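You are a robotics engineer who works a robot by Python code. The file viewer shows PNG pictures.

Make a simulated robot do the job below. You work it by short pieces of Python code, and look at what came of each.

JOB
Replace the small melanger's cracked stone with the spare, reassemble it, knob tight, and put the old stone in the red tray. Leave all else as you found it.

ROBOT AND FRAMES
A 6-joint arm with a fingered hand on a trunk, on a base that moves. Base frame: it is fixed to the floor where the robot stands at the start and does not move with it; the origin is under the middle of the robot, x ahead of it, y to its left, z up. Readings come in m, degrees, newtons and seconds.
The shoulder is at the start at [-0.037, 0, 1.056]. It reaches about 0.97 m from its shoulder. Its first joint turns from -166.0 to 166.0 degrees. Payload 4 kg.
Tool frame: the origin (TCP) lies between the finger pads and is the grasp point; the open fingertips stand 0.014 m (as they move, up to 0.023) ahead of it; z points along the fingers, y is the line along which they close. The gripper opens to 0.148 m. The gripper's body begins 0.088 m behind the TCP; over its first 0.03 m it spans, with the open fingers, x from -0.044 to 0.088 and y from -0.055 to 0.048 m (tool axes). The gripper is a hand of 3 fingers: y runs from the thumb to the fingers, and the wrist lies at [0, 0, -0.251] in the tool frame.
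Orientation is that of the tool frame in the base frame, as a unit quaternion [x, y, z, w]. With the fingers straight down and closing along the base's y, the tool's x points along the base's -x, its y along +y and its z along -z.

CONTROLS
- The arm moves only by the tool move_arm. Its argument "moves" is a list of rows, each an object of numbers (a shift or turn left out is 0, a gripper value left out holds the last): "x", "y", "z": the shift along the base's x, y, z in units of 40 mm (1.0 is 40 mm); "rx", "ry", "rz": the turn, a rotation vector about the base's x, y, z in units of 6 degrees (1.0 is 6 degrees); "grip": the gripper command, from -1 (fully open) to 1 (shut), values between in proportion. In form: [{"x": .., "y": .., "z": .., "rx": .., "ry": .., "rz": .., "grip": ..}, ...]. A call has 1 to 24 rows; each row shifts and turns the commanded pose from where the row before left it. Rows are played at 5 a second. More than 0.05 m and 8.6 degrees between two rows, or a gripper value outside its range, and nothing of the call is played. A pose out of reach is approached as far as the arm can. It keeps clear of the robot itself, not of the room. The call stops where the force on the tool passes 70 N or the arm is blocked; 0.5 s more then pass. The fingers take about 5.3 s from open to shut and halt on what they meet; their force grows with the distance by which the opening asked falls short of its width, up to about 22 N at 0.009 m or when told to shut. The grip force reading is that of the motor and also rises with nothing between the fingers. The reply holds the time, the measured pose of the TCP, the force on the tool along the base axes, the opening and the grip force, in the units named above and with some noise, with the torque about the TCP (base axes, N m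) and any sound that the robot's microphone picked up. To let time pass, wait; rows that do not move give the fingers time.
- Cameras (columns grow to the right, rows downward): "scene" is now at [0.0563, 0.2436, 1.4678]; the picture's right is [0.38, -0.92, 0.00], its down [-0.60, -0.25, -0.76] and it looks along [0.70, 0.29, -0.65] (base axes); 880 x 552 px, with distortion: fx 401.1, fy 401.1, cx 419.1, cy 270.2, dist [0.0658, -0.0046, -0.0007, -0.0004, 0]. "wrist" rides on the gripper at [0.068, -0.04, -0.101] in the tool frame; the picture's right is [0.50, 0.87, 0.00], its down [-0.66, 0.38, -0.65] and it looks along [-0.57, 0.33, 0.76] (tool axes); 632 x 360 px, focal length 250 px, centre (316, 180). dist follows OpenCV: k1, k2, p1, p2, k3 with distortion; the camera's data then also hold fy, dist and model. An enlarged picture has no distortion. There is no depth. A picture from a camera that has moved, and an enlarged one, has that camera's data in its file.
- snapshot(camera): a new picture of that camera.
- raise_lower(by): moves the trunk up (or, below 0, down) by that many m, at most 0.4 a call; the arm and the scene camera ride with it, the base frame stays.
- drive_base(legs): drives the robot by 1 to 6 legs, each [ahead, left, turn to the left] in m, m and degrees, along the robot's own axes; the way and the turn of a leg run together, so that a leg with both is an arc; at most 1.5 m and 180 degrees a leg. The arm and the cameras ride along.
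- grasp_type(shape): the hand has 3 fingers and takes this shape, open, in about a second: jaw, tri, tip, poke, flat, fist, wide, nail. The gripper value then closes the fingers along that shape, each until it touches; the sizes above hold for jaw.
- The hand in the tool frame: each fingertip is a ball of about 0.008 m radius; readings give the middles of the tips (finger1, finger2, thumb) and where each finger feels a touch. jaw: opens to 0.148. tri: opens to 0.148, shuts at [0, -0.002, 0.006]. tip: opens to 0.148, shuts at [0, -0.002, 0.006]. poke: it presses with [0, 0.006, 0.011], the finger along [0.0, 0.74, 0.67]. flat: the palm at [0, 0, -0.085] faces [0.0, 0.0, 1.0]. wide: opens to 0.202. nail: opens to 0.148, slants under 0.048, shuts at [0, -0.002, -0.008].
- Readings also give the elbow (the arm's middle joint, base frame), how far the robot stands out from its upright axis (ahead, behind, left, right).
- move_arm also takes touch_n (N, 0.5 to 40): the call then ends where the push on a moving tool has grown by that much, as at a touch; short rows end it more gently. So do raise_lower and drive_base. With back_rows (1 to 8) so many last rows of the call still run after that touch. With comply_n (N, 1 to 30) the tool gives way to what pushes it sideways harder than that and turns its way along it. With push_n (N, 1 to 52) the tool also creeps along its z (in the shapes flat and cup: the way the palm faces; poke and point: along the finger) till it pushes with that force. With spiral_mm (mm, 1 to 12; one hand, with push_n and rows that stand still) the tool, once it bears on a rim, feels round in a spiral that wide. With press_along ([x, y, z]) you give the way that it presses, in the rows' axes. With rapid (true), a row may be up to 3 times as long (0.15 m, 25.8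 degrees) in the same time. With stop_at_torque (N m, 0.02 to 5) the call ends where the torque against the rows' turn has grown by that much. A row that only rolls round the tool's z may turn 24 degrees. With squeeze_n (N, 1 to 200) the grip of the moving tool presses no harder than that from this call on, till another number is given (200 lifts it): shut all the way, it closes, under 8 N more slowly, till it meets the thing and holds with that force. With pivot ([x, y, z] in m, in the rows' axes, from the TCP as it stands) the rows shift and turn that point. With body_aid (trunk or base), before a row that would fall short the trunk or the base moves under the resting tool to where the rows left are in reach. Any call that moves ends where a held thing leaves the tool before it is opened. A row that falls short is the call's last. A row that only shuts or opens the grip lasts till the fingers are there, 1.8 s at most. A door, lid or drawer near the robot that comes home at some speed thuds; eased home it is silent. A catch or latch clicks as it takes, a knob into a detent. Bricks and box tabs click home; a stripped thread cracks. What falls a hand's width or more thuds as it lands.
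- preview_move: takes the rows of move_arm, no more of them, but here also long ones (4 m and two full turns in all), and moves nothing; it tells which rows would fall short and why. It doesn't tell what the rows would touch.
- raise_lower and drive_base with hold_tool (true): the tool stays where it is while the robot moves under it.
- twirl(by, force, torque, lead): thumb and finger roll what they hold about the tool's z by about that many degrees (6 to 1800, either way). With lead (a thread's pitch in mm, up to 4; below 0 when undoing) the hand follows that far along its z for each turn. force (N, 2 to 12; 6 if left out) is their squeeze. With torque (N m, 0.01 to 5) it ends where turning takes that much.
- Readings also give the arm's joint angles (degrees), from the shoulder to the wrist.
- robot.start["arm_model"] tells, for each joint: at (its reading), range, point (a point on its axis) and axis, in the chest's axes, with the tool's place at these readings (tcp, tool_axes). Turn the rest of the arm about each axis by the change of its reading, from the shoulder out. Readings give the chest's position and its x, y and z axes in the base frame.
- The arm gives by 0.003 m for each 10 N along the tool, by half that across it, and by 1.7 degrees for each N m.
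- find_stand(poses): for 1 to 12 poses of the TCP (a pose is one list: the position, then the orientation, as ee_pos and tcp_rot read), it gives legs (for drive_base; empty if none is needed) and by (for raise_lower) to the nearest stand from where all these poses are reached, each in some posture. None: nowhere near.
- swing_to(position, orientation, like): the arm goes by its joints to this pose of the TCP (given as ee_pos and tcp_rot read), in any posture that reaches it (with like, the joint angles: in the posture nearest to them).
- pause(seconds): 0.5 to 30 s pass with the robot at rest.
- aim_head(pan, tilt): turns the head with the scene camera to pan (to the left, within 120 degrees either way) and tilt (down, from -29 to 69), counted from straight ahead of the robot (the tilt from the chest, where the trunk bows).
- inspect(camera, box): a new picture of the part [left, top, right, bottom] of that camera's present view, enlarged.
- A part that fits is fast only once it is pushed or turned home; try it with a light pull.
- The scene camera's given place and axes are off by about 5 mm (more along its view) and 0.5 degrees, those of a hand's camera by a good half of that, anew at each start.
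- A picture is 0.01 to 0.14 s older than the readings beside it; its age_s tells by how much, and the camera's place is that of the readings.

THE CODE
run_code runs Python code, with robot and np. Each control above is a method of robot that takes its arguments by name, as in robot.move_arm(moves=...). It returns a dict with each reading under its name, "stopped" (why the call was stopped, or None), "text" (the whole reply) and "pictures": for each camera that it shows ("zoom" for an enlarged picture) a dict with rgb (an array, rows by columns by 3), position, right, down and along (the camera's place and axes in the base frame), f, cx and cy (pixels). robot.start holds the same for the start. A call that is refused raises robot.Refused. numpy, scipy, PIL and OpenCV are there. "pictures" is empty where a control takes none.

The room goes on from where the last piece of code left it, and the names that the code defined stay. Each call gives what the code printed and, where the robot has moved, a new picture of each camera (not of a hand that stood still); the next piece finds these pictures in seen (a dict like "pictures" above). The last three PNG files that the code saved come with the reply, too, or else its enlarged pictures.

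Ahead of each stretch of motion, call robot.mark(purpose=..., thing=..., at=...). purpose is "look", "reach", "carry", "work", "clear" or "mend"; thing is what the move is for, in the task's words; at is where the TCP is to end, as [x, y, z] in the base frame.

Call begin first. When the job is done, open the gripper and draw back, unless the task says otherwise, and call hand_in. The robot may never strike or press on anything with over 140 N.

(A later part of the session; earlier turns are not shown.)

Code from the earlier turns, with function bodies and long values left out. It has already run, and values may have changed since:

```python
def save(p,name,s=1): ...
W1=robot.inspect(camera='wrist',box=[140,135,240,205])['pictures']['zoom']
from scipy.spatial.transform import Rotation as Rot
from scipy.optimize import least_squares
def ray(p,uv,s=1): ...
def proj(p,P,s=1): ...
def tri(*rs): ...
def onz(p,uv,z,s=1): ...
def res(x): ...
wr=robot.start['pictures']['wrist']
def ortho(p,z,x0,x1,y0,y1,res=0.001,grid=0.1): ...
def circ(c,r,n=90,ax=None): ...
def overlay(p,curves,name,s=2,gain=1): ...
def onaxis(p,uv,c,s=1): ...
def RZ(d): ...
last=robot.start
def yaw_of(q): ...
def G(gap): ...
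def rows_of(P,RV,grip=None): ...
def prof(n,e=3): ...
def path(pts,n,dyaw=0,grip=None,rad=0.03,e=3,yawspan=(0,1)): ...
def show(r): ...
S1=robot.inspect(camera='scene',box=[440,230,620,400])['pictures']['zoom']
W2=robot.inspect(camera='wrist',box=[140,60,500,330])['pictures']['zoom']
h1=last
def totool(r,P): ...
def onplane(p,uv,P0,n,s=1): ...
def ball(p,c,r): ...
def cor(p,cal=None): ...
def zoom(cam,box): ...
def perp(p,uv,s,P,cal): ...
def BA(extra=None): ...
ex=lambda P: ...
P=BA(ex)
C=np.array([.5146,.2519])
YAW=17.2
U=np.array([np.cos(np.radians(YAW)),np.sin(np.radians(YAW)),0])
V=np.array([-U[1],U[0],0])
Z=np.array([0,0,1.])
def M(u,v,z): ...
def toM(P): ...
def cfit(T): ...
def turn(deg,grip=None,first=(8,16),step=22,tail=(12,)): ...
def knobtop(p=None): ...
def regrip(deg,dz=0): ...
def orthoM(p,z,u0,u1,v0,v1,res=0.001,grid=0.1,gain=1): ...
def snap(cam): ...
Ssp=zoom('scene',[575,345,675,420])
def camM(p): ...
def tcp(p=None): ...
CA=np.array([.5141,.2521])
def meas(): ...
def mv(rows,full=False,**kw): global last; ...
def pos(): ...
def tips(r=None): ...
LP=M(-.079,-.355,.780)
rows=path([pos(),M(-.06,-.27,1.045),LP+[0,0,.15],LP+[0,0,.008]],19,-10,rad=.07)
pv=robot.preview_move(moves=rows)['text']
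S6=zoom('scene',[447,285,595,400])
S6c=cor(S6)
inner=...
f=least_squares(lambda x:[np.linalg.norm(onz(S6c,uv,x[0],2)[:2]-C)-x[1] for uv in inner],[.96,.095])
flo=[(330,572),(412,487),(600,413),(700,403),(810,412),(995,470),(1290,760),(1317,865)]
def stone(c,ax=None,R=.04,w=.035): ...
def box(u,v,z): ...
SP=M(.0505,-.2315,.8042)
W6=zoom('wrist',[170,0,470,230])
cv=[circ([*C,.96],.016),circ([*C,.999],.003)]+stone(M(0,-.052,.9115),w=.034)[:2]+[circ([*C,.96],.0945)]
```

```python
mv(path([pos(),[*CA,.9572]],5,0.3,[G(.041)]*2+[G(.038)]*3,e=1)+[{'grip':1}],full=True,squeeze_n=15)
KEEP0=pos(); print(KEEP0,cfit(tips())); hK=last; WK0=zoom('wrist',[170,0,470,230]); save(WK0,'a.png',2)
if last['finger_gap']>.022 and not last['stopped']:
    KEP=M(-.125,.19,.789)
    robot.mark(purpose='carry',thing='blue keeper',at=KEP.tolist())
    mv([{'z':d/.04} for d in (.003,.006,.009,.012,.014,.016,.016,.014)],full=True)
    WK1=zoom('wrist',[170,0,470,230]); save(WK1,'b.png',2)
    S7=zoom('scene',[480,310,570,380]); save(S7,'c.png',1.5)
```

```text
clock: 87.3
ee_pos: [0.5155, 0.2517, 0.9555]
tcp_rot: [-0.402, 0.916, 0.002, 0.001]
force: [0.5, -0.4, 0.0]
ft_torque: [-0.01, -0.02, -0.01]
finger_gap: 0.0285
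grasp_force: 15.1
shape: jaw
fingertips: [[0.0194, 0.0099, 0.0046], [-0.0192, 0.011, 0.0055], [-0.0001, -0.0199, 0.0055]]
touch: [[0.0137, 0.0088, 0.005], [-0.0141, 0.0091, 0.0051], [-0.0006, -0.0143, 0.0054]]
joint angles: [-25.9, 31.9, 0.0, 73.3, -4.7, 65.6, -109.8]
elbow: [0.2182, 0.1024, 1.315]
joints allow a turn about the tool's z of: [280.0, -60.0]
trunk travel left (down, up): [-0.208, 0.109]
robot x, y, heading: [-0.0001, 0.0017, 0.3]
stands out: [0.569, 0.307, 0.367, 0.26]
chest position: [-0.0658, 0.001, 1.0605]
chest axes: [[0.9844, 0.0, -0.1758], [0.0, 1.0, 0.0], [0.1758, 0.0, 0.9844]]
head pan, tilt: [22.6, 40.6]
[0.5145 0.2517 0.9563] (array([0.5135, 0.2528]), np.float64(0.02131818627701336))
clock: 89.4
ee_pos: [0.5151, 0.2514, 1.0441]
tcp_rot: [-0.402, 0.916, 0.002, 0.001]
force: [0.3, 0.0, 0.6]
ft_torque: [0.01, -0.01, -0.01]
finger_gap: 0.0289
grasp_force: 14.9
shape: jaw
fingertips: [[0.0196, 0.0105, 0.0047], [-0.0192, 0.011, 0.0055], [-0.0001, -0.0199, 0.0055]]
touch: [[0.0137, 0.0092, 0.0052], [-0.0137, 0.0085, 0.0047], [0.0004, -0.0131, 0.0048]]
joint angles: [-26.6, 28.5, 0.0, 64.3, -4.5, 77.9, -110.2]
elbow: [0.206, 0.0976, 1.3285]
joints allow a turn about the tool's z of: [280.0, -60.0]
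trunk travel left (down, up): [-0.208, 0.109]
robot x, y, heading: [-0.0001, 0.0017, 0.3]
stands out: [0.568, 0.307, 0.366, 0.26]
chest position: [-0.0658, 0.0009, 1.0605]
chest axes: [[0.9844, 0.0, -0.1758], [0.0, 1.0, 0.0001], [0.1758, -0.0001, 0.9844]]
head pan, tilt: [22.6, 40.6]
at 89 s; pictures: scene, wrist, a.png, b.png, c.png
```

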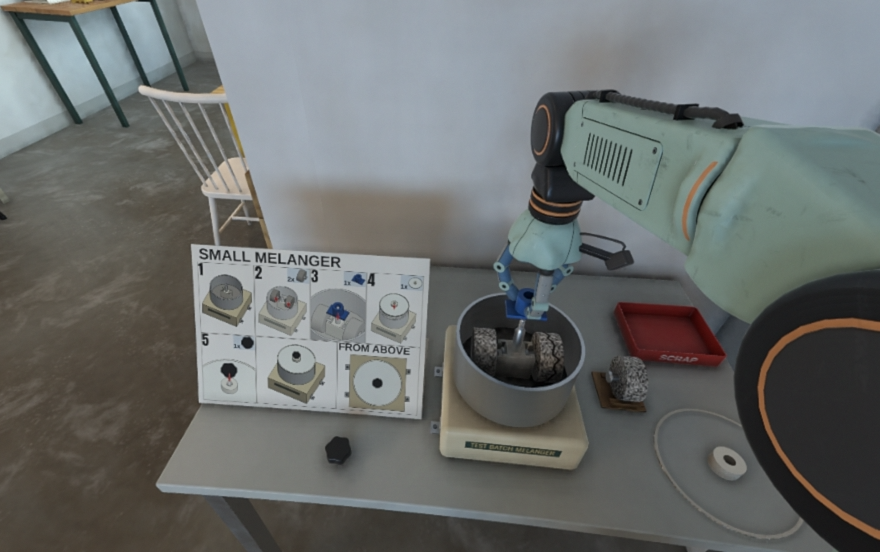

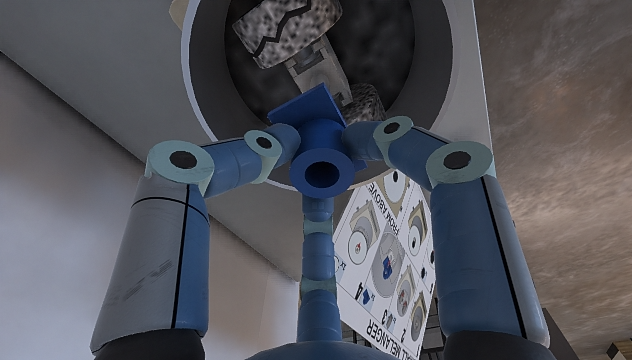

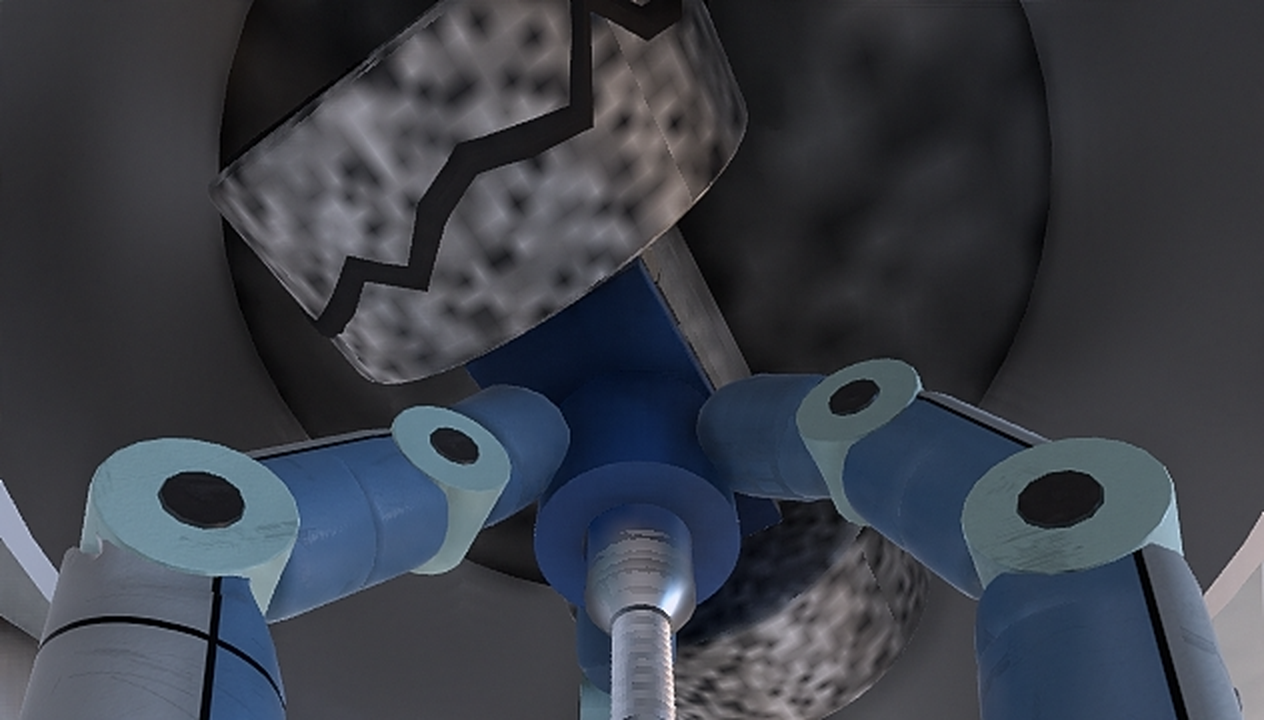

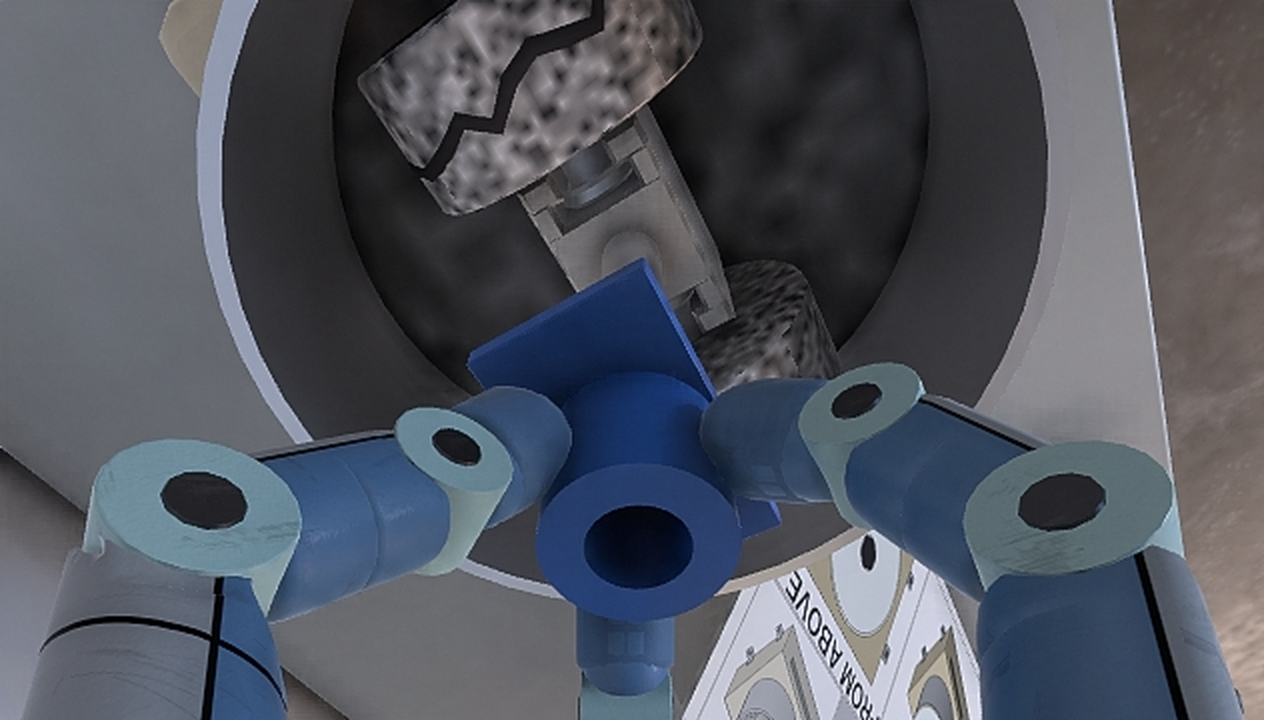

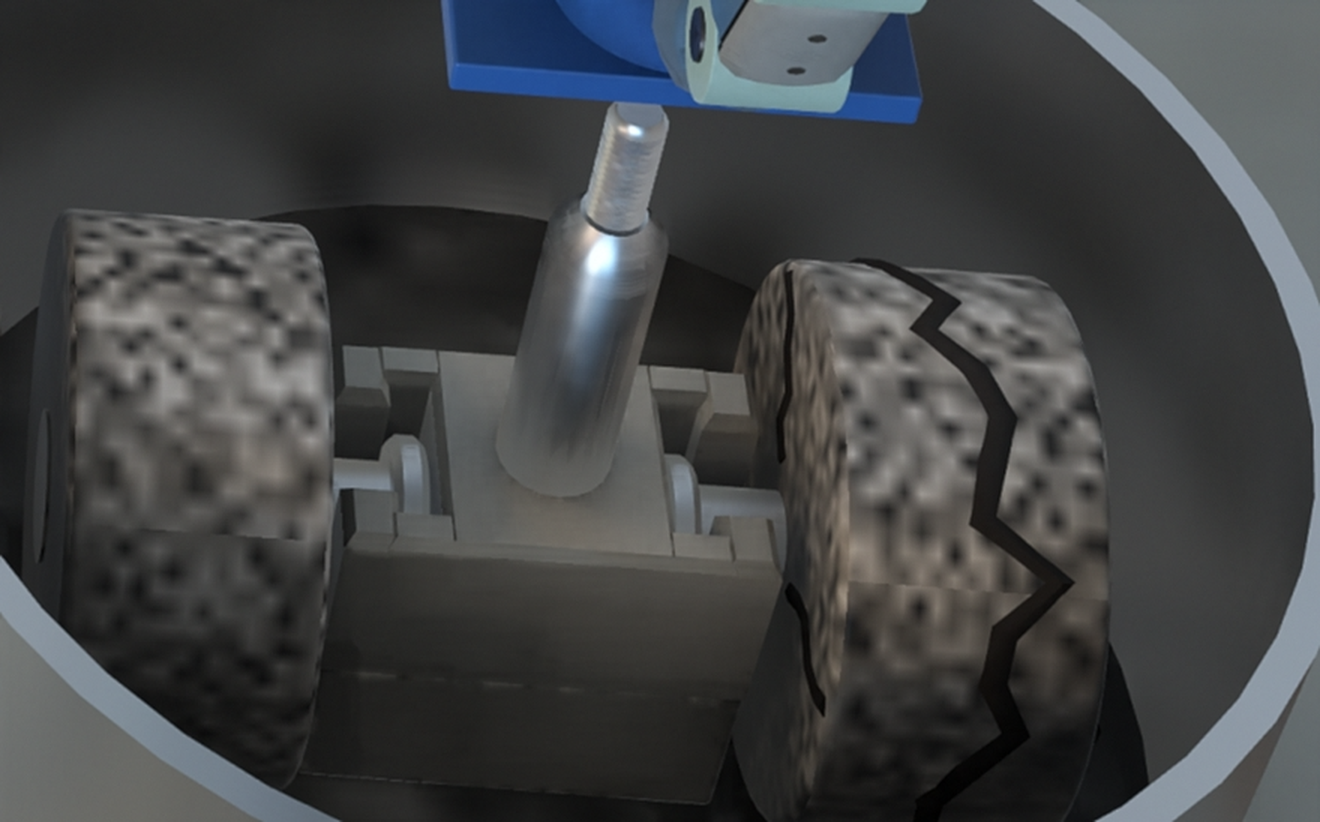

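```python
WK2=zoom('wrist',[270,15,360,95]); hK1=last
KEP=M(-.125,.205,.788)
robot.mark(purpose='carry',thing='blue keeper',at=KEP.tolist())
rows=path([pos(),M(-.11,.18,1.045),KEP+[0,0,.12],KEP+[0,0,.007]],16,0,rad=.06)
pv=robot.preview_move(moves=rows)['text']; print(pv)
if pv.startswith('every'):
    mv(rows)
    if not last['stopped']:
        mv([{'z':-.003/.04}]+[{'z':-.0015/.04}]*7,touch_n=2.5)
    print(pos(),cfit(tips()))
save(WK2,'a.png',2)
```

```text
every row is in reach
fingertips at the last pose, as now bent (base frame): [[0.314, 0.405, 0.79], [0.34, 0.432, 0.79], [0.349, 0.398, 0.79]]
{'stopped': None, 'clock': 92.9, 'ee_pos': [0.3345, 0.4144, 0.7951], 'force': [-0.9, 0.4, -0.5], 'ft_torque': [-0.03, -0.02, -0.02], 'finger_gap': 0.0282, 'grasp_force': 15.4, 'joint angles': [-48.4, 40.4, 0.0, 92.0, -11.5, 41.3, -80.6]} yaw 47.4
{'stopped': "stopped in row 5: the force on the tool changed by as much as was asked; the commanded pose now lies on the row's line, as far along as the tool got", 'clock': 94.5, 'ee_pos': [0.334, 0.4124, 0.7906], 'force': [0.0, 0.3, 0.7], 'ft_torque': [0.03, 0.02, 0.04], 'finger_gap': 0.0286, 'grasp_force': 15.1, 'joint angles': [-48.2, 40.9, 0.0, 92.1, -11.5, 40.7, -80.8]} yaw 47.4
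[0.3342 0.4121 0.7906] (array([0.332 , 0.4134]), np.float64(0.02139375323922962))
at 94 s; pictures: scene, wrist, a.png
```

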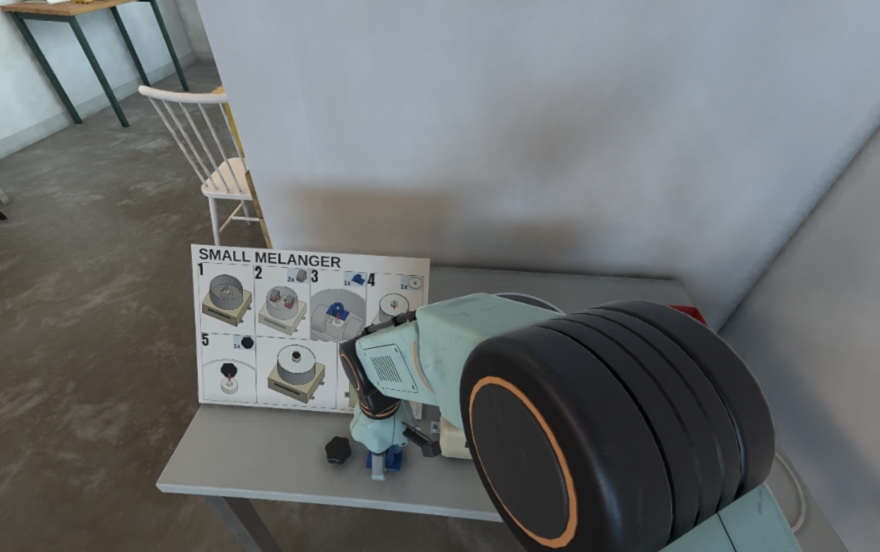

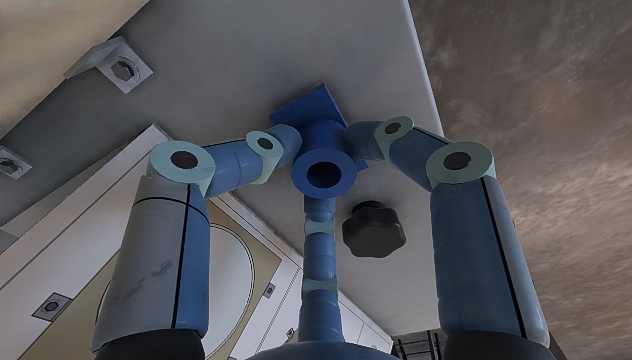

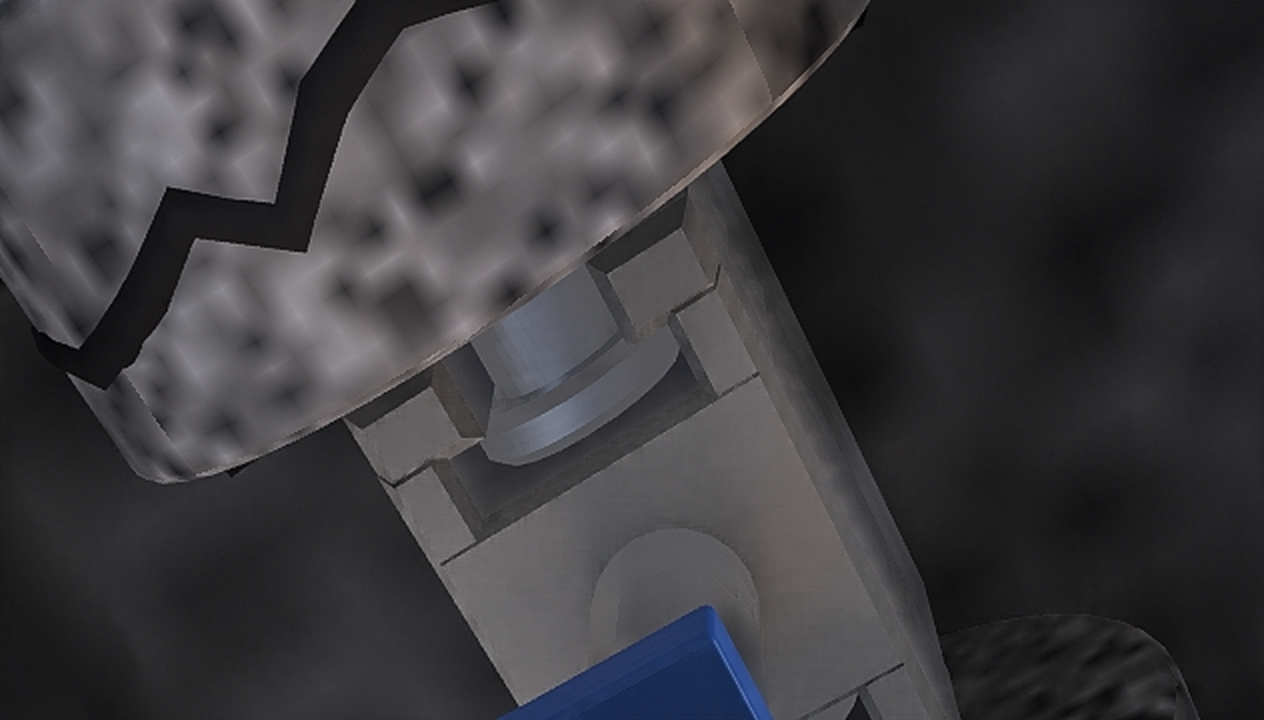

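```python
KEEPP=np.array([.332,.4134,.7895]); hKt=last; WKt=snap('wrist')
def toolcam(p):
    t,R=tcp(p); q=cor(p); Ri=R.inv(); q=dict(q); q['position']=Ri.apply(q['position']-t)
    for k in('right','down','along'): q[k]=Ri.apply(q[k])
    return q
X=np.array([1.,0,0])
Rm=Rot.from_quat(h1['tcp_rot']).as_matrix()
for w in (.008,.009,.01,.011):
    print(w,[ (onplane(toolcam(W2),a,w*X,X,2.5)[1:],totool(h1,onplane(cor(S1),b,h1['ee_pos']-w*Rm[:,0],Rm[:,0],2))[1:]) for a,b in [((177,312),(598,311)),((467,216),(650,412))]])
tw=toolcam(wr); n1=np.array([.5,-.866,0])
for r,m,d in [(.082,(114,152),(130,84)),(.040,(135,154),(222,124)),(.0282,(162,156),(247,136)),(.0257,(166,157),(251,137)),(.020,(183,160),(264,143))]:
    print(r,onplane(tw,m,.0095*X,X)[1:],onplane(tw,d,.009*X,X)[1:])
for r,m,d in [(.083,(533,152),(510,85)),(.040,(500,155),(431,113)),(.0263,(467,159),(400,124)),(.022,(457,160),(392,128))]:
    a=onplane(tw,m,.0095*n1,n1); b=onplane(tw,d,.009*n1,n1); e=np.array([.866,.5,0]); print(r,np.array([a@e,a[2]]),np.array([b@e,b[2]]))
print('knuckle radii',[np.linalg.norm(onplane(toolcam(W2),a,w*X,X,2.5)-onplane(toolcam(W2),b,w*X,X,2.5))/2 for a,b,w in [((33,310),(302,325),.0095),((392,195),(536,245),.009)]])
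orthoM(S7,.928,-.03,.03,-.05,.04,res=.0001,grid=.005,gain=1.5).save('a.png')
orthoM(WK2,.928,-.03,.03,-.05,.04,res=.0001,grid=.005,gain=1.5).save('b.png')
```

```text
0.008 [(array([-0.0617, -0.046 ]), array([-0.0616, -0.0449])), (array([-0.0469, -0.0165]), array([-0.0465, -0.0151]))]
0.009 [(array([-0.0613, -0.047 ]), array([-0.0617, -0.0458])), (array([-0.0467, -0.018 ]), array([-0.0466, -0.0161]))]
0.01 [(array([-0.0609, -0.048 ]), array([-0.0618, -0.0466])), (array([-0.0466, -0.0195]), array([-0.0468, -0.017 ]))]
0.011 [(array([-0.0605, -0.0489]), array([-0.0619, -0.0475])), (array([-0.0465, -0.021 ]), array([-0.0469, -0.0179]))]
0.082 [-0.0649 -0.0496] [-0.0769 -0.019 ]
0.04 [-0.0611 -0.0478] [-0.0471 -0.0179]
0.0282 [-0.0559 -0.045 ] [-0.0374 -0.0182]
0.0257 [-0.0549 -0.0448] [-0.0359 -0.0177]
0.02 [-0.051  -0.0434] [-0.0306 -0.0178]
0.083 [ 0.0648 -0.0495] [ 0.076  -0.0186]
0.04 [ 0.059  -0.0466] [ 0.0522 -0.0142]
0.0263 [ 0.0521 -0.0437] [ 0.041  -0.0121]
0.022 [ 0.0499 -0.0426] [ 0.0377 -0.0123]
knuckle radii [np.float64(0.008361929781673598), np.float64(0.007672332109843139)]
at 94 s; pictures: a.png, b.png
```

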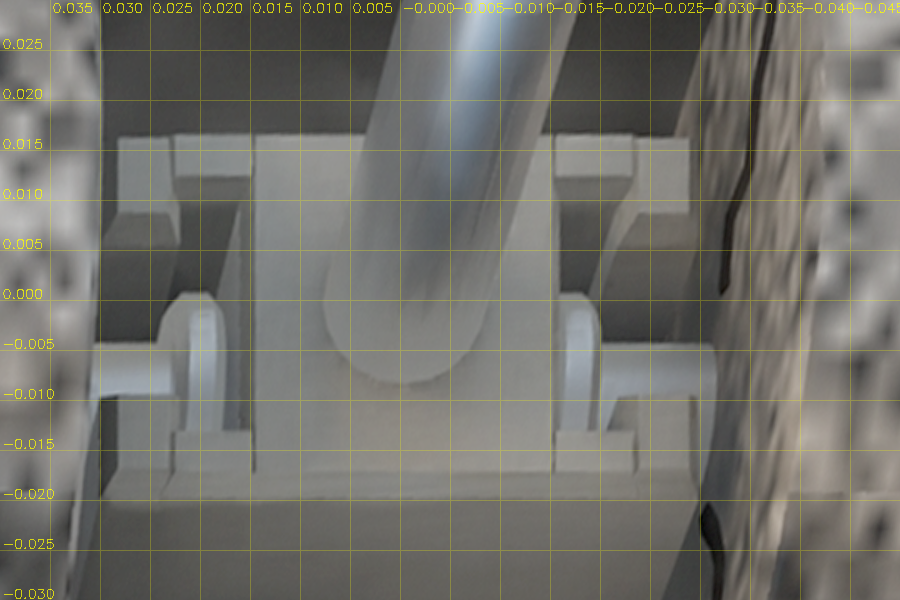

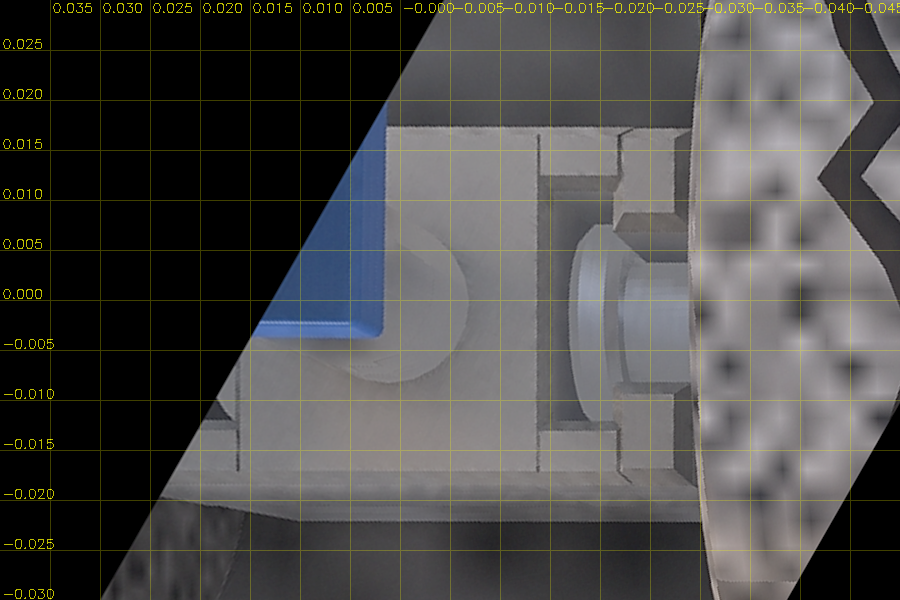

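```python
def finger_pts(r,thumb):
    if thumb: R_=[.02,.028,.04,.082]; mid=[[.0515,.0565,.0617,.0655],[-.0415,-.043,-.0455,-.048]]; di=[[.0306,.0374,.047,.077],[-.016,-.016,-.016,-.017]]
    else: R_=[.022,.0263,.04,.083]; mid=[[.0504,.0526,.0595,.065],[-.041,-.042,-.045,-.048]]; di=[[.0377,.041,.0522,.076],[-.0105,-.0105,-.0125,-.017]]
    J=np.array([[r,.0058],[np.interp(r,R_,di[0]),np.interp(r,R_,di[1])],[np.interp(r,R_,mid[0]),np.interp(r,R_,mid[1])],[.039,-.093]])
    return np.concatenate([np.linspace(a,b,15) for a,b in zip(J,J[1:])])
def hand_pts(r):
    o=[]
    for a,t in((30,0),(150,0),(270,1)):
        f=finger_pts(r,t); o.append(np.c_[f[:,0]*np.cos(np.radians(a)),f[:,0]*np.sin(np.radians(a)),f[:,1]])
    return o
def RS(th,pitch=0,yaw=0): return Rot.from_euler('z',yaw,degrees=True)*Rot.from_rotvec(-np.radians(pitch)*V)*Rot.from_rotvec(-np.radians(th)*U)*RZ(YAW)
def sd(a): a=np.stack(a,1); return np.linalg.norm(np.maximum(a,0),axis=1)+np.minimum(a.max(1),0)
def clear(t,R,r):
    out={}
    for n,f in zip(('f1','f2','th'),hand_pts(r)):
        if n=='f2': continue
        q=toM(t+R.apply(f)); u,v,z=q.T; rho=np.hypot(u,v)
        out[n]={k:round(float(d.min()-.008)*1000,1) for k,d in dict(wall=sd([abs(rho-.097)-.0025,z-.96]),stone=sd([np.hypot(u,z-.9115)-.04,abs(v+.052)-.017]),other=sd([np.hypot(u,z-.9115)-.04,abs(v-.052)-.017]),block=sd([abs(u)-.0175,abs(v)-.029,z-.928]),post=sd([rho-.008,z-.999])).items()}
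    out['palm']=round(float(R.inv().apply(M(0,0,.999)-t)[2]+.085),4)
    out['tips']=np.round(toM(t+R.apply([f[0] for f in hand_pts(r)])),4).tolist()
    return out
for th in (10,13,16):
    print(th,clear(M(0,-.0412,.939),RS(th),.039)); print('  ',clear(M(0,-.0424,.939),RS(th),.034))
def longrow(p0,Ra,p1,Rb): return rows_of([np.array(p1)-p0],[np.degrees((Rb*Ra.inv()).as_rotvec())])
def Rnow(): return Rot.from_quat(last['tcp_rot'])
for pitch in (25,32,40,48):
    c=M(.19,-.35,.803); t=c+Rot.from_rotvec(-np.radians(pitch)*V).apply(.0096*V+.0275*Z)
    rows=longrow(pos(),Rnow(),M(0,-.04,1.06),RS(13))+longrow(M(0,-.04,1.06),RS(13),M(0,-.04,.939),RS(13))+longrow(M(0,-.04,.939),RS(13),t+[0,0,.1],RS(13,pitch))+[{'z':-2.5}]+longrow(t,RS(13,pitch),SP+.0096*V+.0275*Z,RS(13))
    print(pitch,robot.preview_move(moves=rows)['text'])
```

```text
10 {'f1': {'wall': 37.7, 'stone': 4.0, 'other': 43.5, 'block': 8.4, 'post': 24.9}, 'th': {'wall': 2.9, 'stone': 3.6, 'other': 107.6, 'block': 45.0, 'post': 59.4}, 'palm': 0.0188, 'tips': [[-0.0338, -0.023, 0.9299], [0.0338, -0.023, 0.9299], [0.0, -0.0806, 0.9401]]}
   {'f1': {'wall': 39.6, 'stone': 0.3, 'other': 45.6, 'block': 4.2, 'post': 23.7}, 'th': {'wall': 5.2, 'stone': -0.1, 'other': 103.9, 'block': 41.2, 'post': 60.4}, 'palm': 0.0185, 'tips': [[-0.0294, -0.0267, 0.9303], [0.0294, -0.0267, 0.9303], [-0.0, -0.0769, 0.9392]]}
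13 {'f1': {'wall': 37.6, 'stone': 3.5, 'other': 42.6, 'block': 8.3, 'post': 25.1}, 'th': {'wall': 4.3, 'stone': 3.5, 'other': 107.5, 'block': 45.4, 'post': 55.9}, 'palm': 0.0173, 'tips': [[-0.0338, -0.0235, 0.929], [0.0338, -0.0235, 0.929], [0.0, -0.0805, 0.9421]]}
   {'f1': {'wall': 39.5, 'stone': -0.1, 'other': 44.5, 'block': 4.0, 'post': 24.0}, 'th': {'wall': 7.0, 'stone': -0.2, 'other': 103.8, 'block': 41.6, 'post': 56.8}, 'palm': 0.017, 'tips': [[-0.0294, -0.0271, 0.9295], [0.0294, -0.0271, 0.9295], [-0.0, -0.0768, 0.941]]}
16 {'f1': {'wall': 37.3, 'stone': 2.9, 'other': 41.6, 'block': 8.3, 'post': 24.4}, 'th': {'wall': 5.6, 'stone': 3.3, 'other': 107.3, 'block': 45.8, 'post': 52.3}, 'palm': 0.016, 'tips': [[-0.0338, -0.0241, 0.928], [0.0338, -0.0241, 0.928], [0.0, -0.0803, 0.9442]]}
   {'f1': {'wall': 39.3, 'stone': -0.7, 'other': 43.3, 'block': 4.0, 'post': 23.7}, 'th': {'wall': 8.4, 'stone': -0.3, 'other': 103.7, 'block': 41.9, 'post': 53.2}, 'palm': 0.0156, 'tips': [[-0.0294, -0.0277, 0.9287], [0.0294, -0.0277, 0.9287], [-0.0, -0.0767, 0.9428]]}
25 every row is in reach
fingertips at the last pose, as now bent (base frame): [[0.608, 0.059, 0.822], [0.644, 0.069, 0.824], [0.635, 0.036, 0.83]]
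32 every row is in reach
fingertips at the last pose, as now bent (base frame): [[0.608, 0.059, 0.822], [0.644, 0.069, 0.824], [0.635, 0.036, 0.83]]
40 every row is in reach
fingertips at the last pose, as now bent (base frame): [[0.608, 0.059, 0.822], [0.644, 0.069, 0.824], [0.635, 0.036, 0.83]]
48 would fall short: row 4, 5 (row 4: joint 6 at its end (1 is at the shoulder); short by 0.027 m and 1.0 degrees; another posture of the arm reaches the last pose; with body_aid the robot looks for a place from which the rows are in reach)
fingertips at the last pose, as now bent (base frame): [[0.608, 0.059, 0.822], [0.644, 0.069, 0.824], [0.635, 0.036, 0.83]]
at 94 s; pictures: scene, wrist
```

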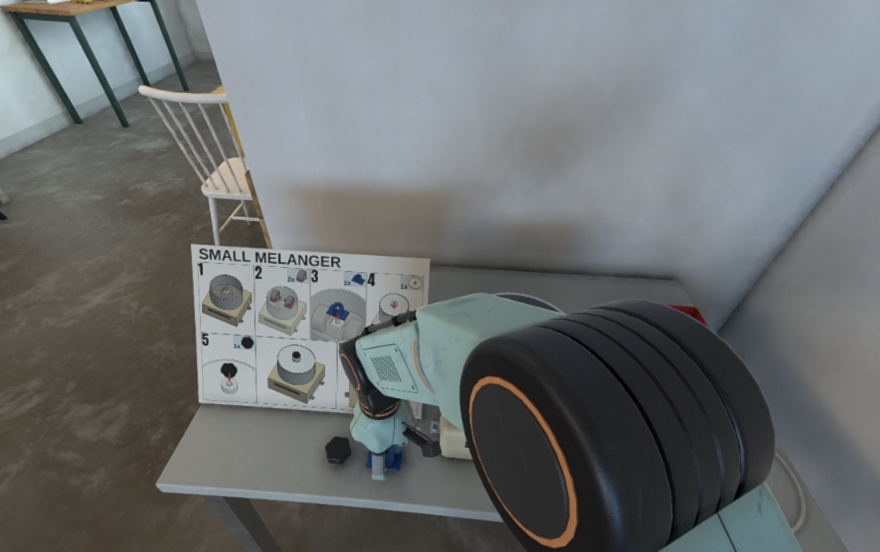

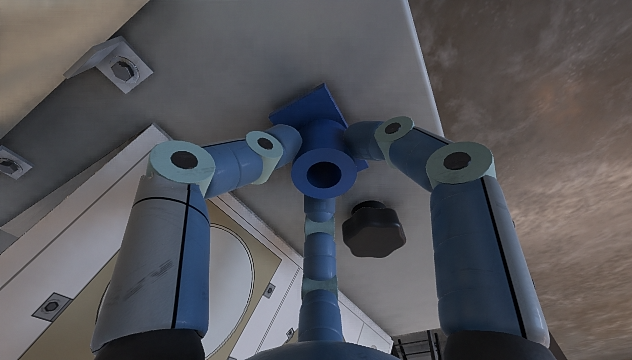

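```python
def pathR(pts,n,R1,grip=None,rad=.03,e=3,span=(0,1)):
    rows=path(pts,n,6,grip,rad,e,span); w=np.degrees((R1*Rnow().inv()).as_rotvec())
    for r in rows:
        f=r['rz']; r['rx'],r['ry'],r['rz']=[float(a) for a in f*w/6]
    return rows
def Rnow(): return Rot.concatenate([Rot.from_quat(last['tcp_rot']),tcp()[1]]).mean()
TH=11
robot.mark(purpose='clear',thing='blue keeper',at=(pos()+[0,0,.1]).tolist())
mv([{'grip':G(.048)}])
robot.mark(purpose='reach',thing='cracked stone',at=M(0,-.042,.939).tolist())
mv(pathR([pos(),pos()+[0,0,.12],M(-.11,.17,1.04),M(0,-.0415,1.05),M(0,-.0415,.975)],19,RS(TH),[G(.048)]*3+[G(.062)]*16,rad=.04,span=(.15,.85)))
print(toM(pos()),clear(pos(),Rnow(),.039)['tips'],last['fingertips'])
h6=last; W7=zoom('wrist',[150,20,490,290]); S8=zoom('scene',[490,290,610,400])
cv=stone(M(0,-.052,.9115),w=.034)[:2]+[circ([*C,.96],.0945),box(.017,.0285,.928),circ([*C,.999],.003)]
overlay(cor(W7),cv,'a.png',2.5,gain=1.4); overlay(cor(S8),cv+[ball(S8,t,.008) for t in tips()],'b.png',1.5,gain=1.4)
```

```text
{'stopped': None, 'clock': 95.4, 'ee_pos': [0.334, 0.4124, 0.7901], 'force': [-0.1, 0.3, -0.5], 'ft_torque': [-0.01, -0.05, 0.03], 'finger_gap': 0.0487, 'grasp_force': 0.1, 'joint angles': [-48.2, 40.9, 0.0, 92.1, -11.6, 40.7, -80.7]} yaw 47.3
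{'stopped': None, 'clock': 99.5, 'ee_pos': [0.5262, 0.2139, 0.9751], 'force': [-0.2, 0.5, -0.9], 'ft_torque': [-0.02, 0.02, -0.04], 'finger_gap': 0.0612, 'grasp_force': 0.1, 'joint angles': [-26.9, 31.4, 0.0, 71.7, -16.4, 70.4, -74.6]} yaw 17.1
[-0.0002 -0.0402  0.9753] [[-0.034, -0.0221, 0.9658], [0.0336, -0.0222, 0.9659], [-0.0003, -0.0796, 0.977]] [[0.0345, 0.0202, 0.0062], [-0.0332, 0.02, 0.0059], [0.0004, -0.0395, 0.006]]
at 100 s; pictures: scene, wrist, a.png, b.png
```

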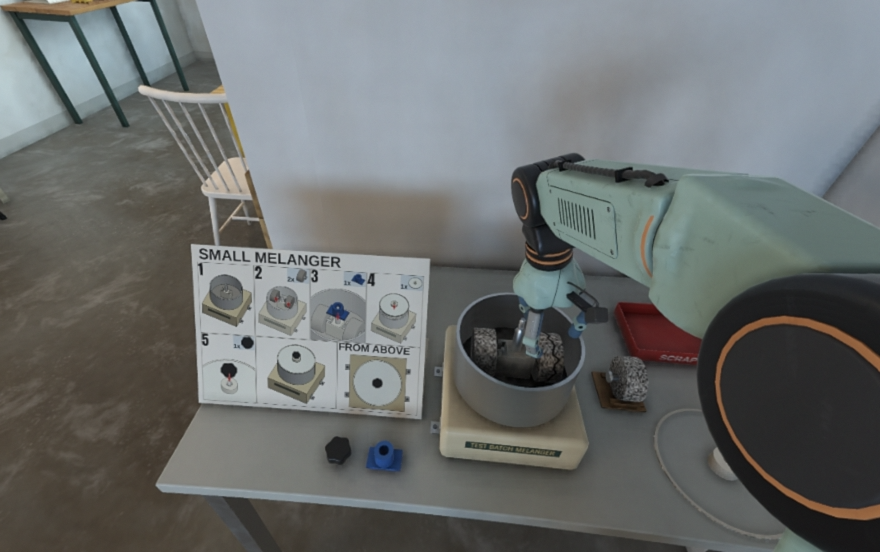

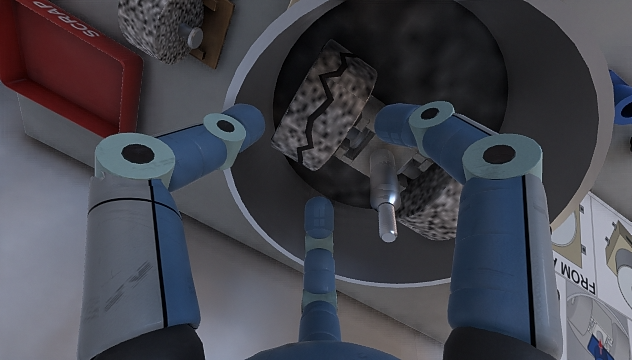

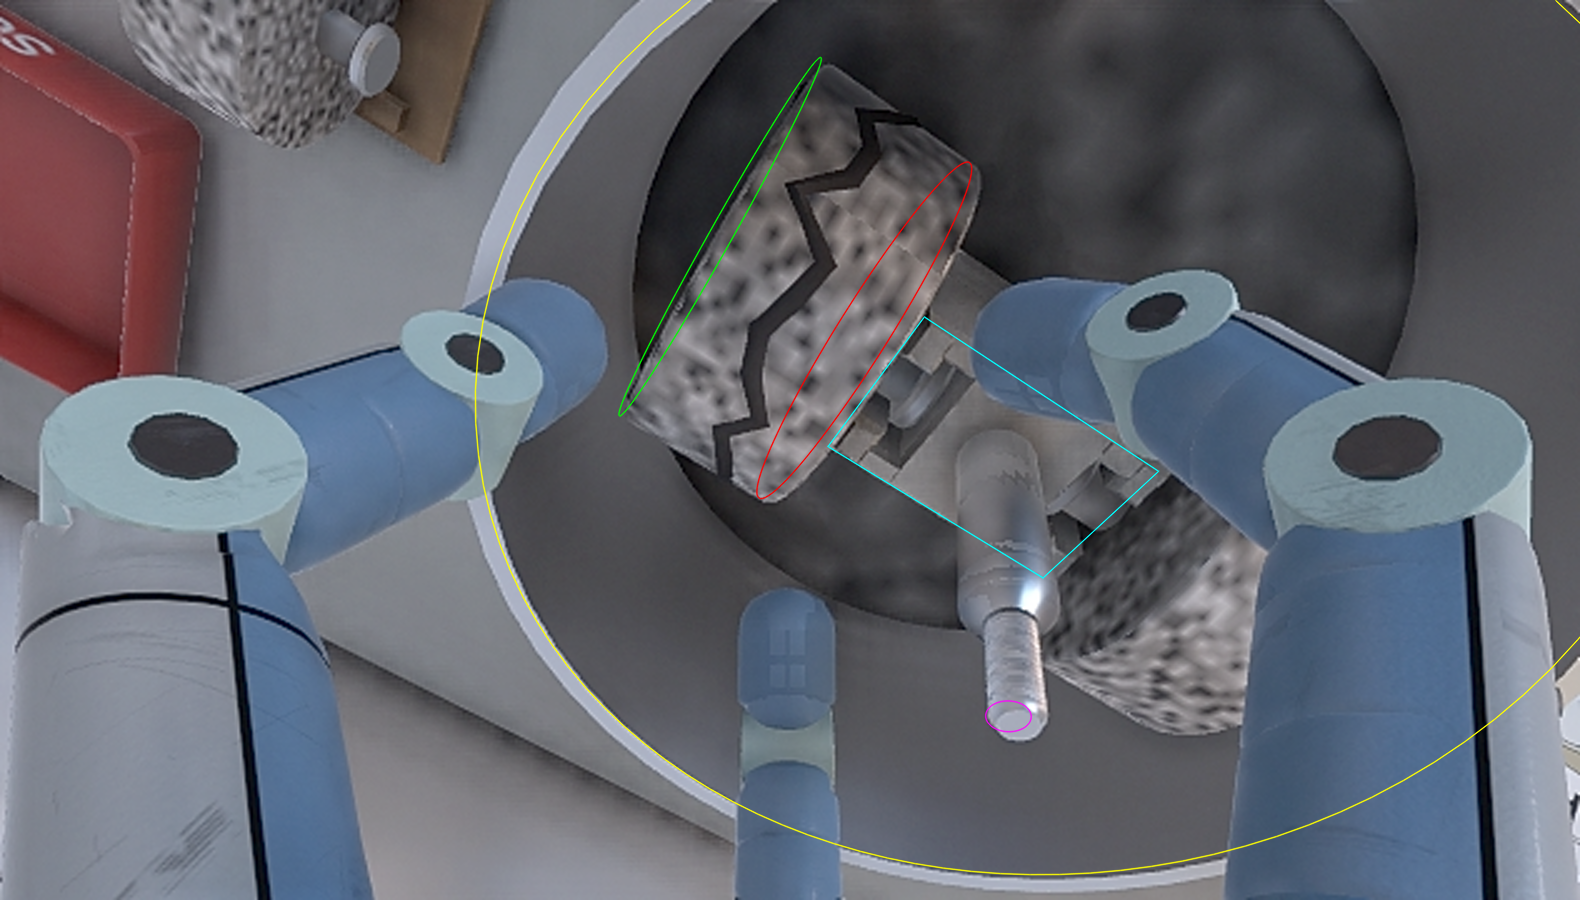

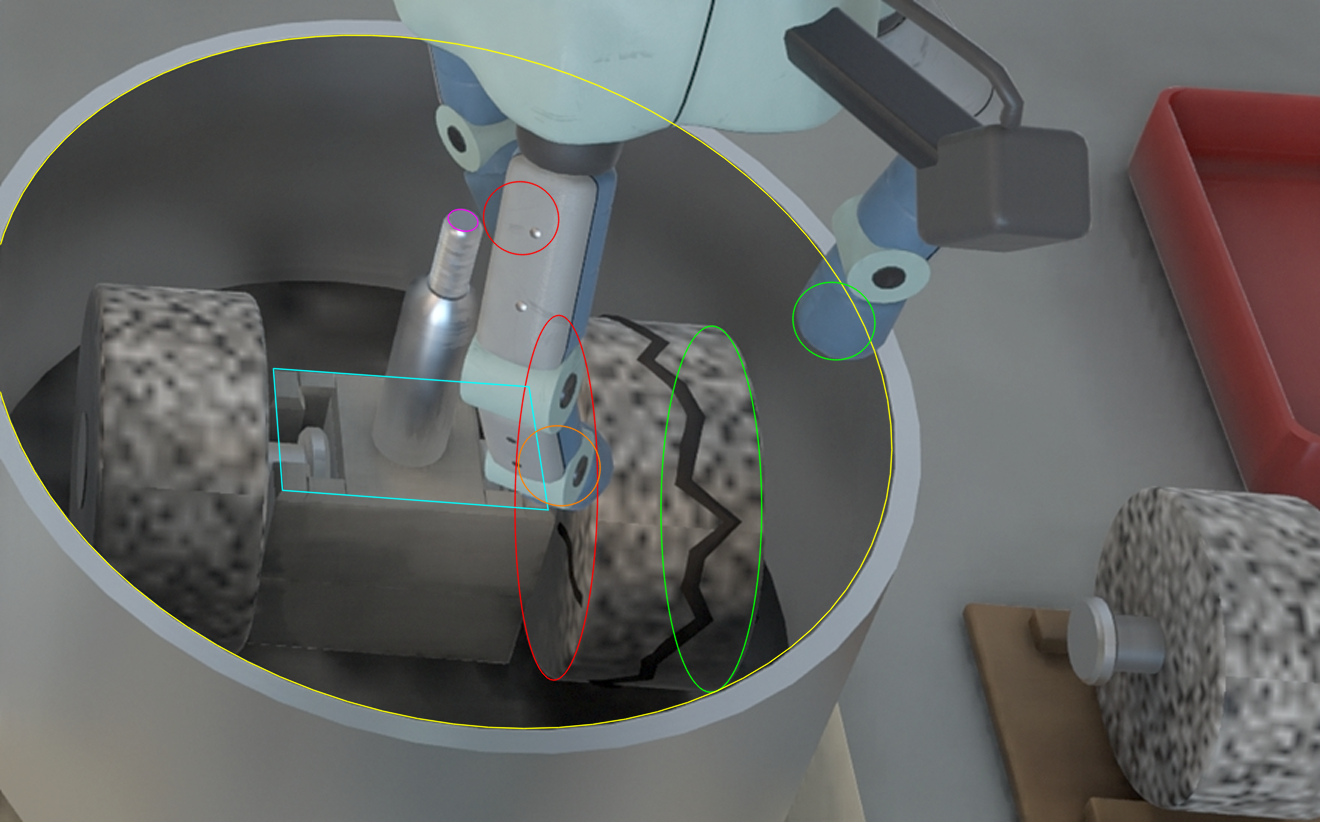

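```python
mv(path([pos(),M(0,-.0402,.9392)],8,0,e=1),touch_n=4)
print(toM(pos()))
W8=zoom('wrist',[150,20,490,290]); h7=last
if not last['stopped']:
    mv([{'grip':1}],full=True,squeeze_n=22)
    print(toM(pos()),toM(tips()))
W9=zoom('wrist',[150,20,490,290]); S9=zoom('scene',[490,290,610,400]); h8=last; ST0=pos()
overlay(cor(W9),cv,'a.png',2.5,gain=1.4); overlay(cor(S9),cv+[ball(S9,t,.008) for t in tips()],'b.png',1.5,gain=1.4)
```

```text
{'stopped': None, 'clock': 101.7, 'ee_pos': [0.5262, 0.2118, 0.9362], 'force': [0.1, 0.1, 0.0], 'ft_torque': [0.01, 0.02, -0.03], 'finger_gap': 0.0612, 'grasp_force': 0.1, 'joint angles': [-26.4, 33.4, 0.0, 74.7, -16.9, 65.5, -73.5]} yaw 17.0
[-0.0002 -0.0408  0.9378]
clock: 103.6
ee_pos: [0.5255, 0.2121, 0.9364]
tcp_rot: [-0.147, 0.985, -0.092, 0.016]
force: [-2.1, 2.5, 0.2]
mean force: [-0.37, 1.61, 0.34]
ft_torque: [0.24, 0.09, -0.02]
finger_gap: 0.0445
grasp_force: 21.9
shape: jaw
fingertips: [[0.0238, 0.0151, 0.0051], [-0.0213, 0.0146, 0.0065], [-0.0001, -0.0321, 0.0052]]
touch: [[0.0215, 0.0129, 0.01], [-0.0203, 0.0128, 0.0097], [0.0001, -0.0274, 0.005]]
joint angles: [-26.3, 33.3, 0.0, 74.7, -16.6, 65.4, -73.7]
elbow: [0.223, 0.1046, 1.3056]
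joints allow a turn about the tool's z of: [240.0, -90.0]
trunk travel left (down, up): [-0.208, 0.109]
robot x, y, heading: [-0.0001, 0.0017, 0.3]
stands out: [0.576, 0.307, 0.367, 0.26]
chest position: [-0.066, 0.0011, 1.0605]
chest axes: [[0.9844, 0.0, -0.1757], [0.0, 1.0, -0.0001], [0.1757, 0.0001, 0.9844]]
head pan, tilt: [22.6, 40.6]
[-0.0004 -0.0411  0.9374] [[-0.0241 -0.0271  0.9295]
 [ 0.021  -0.028   0.9284]
 [-0.0004 -0.0736  0.9383]]
at 104 s; pictures: scene, wrist, a.png, b.png
```

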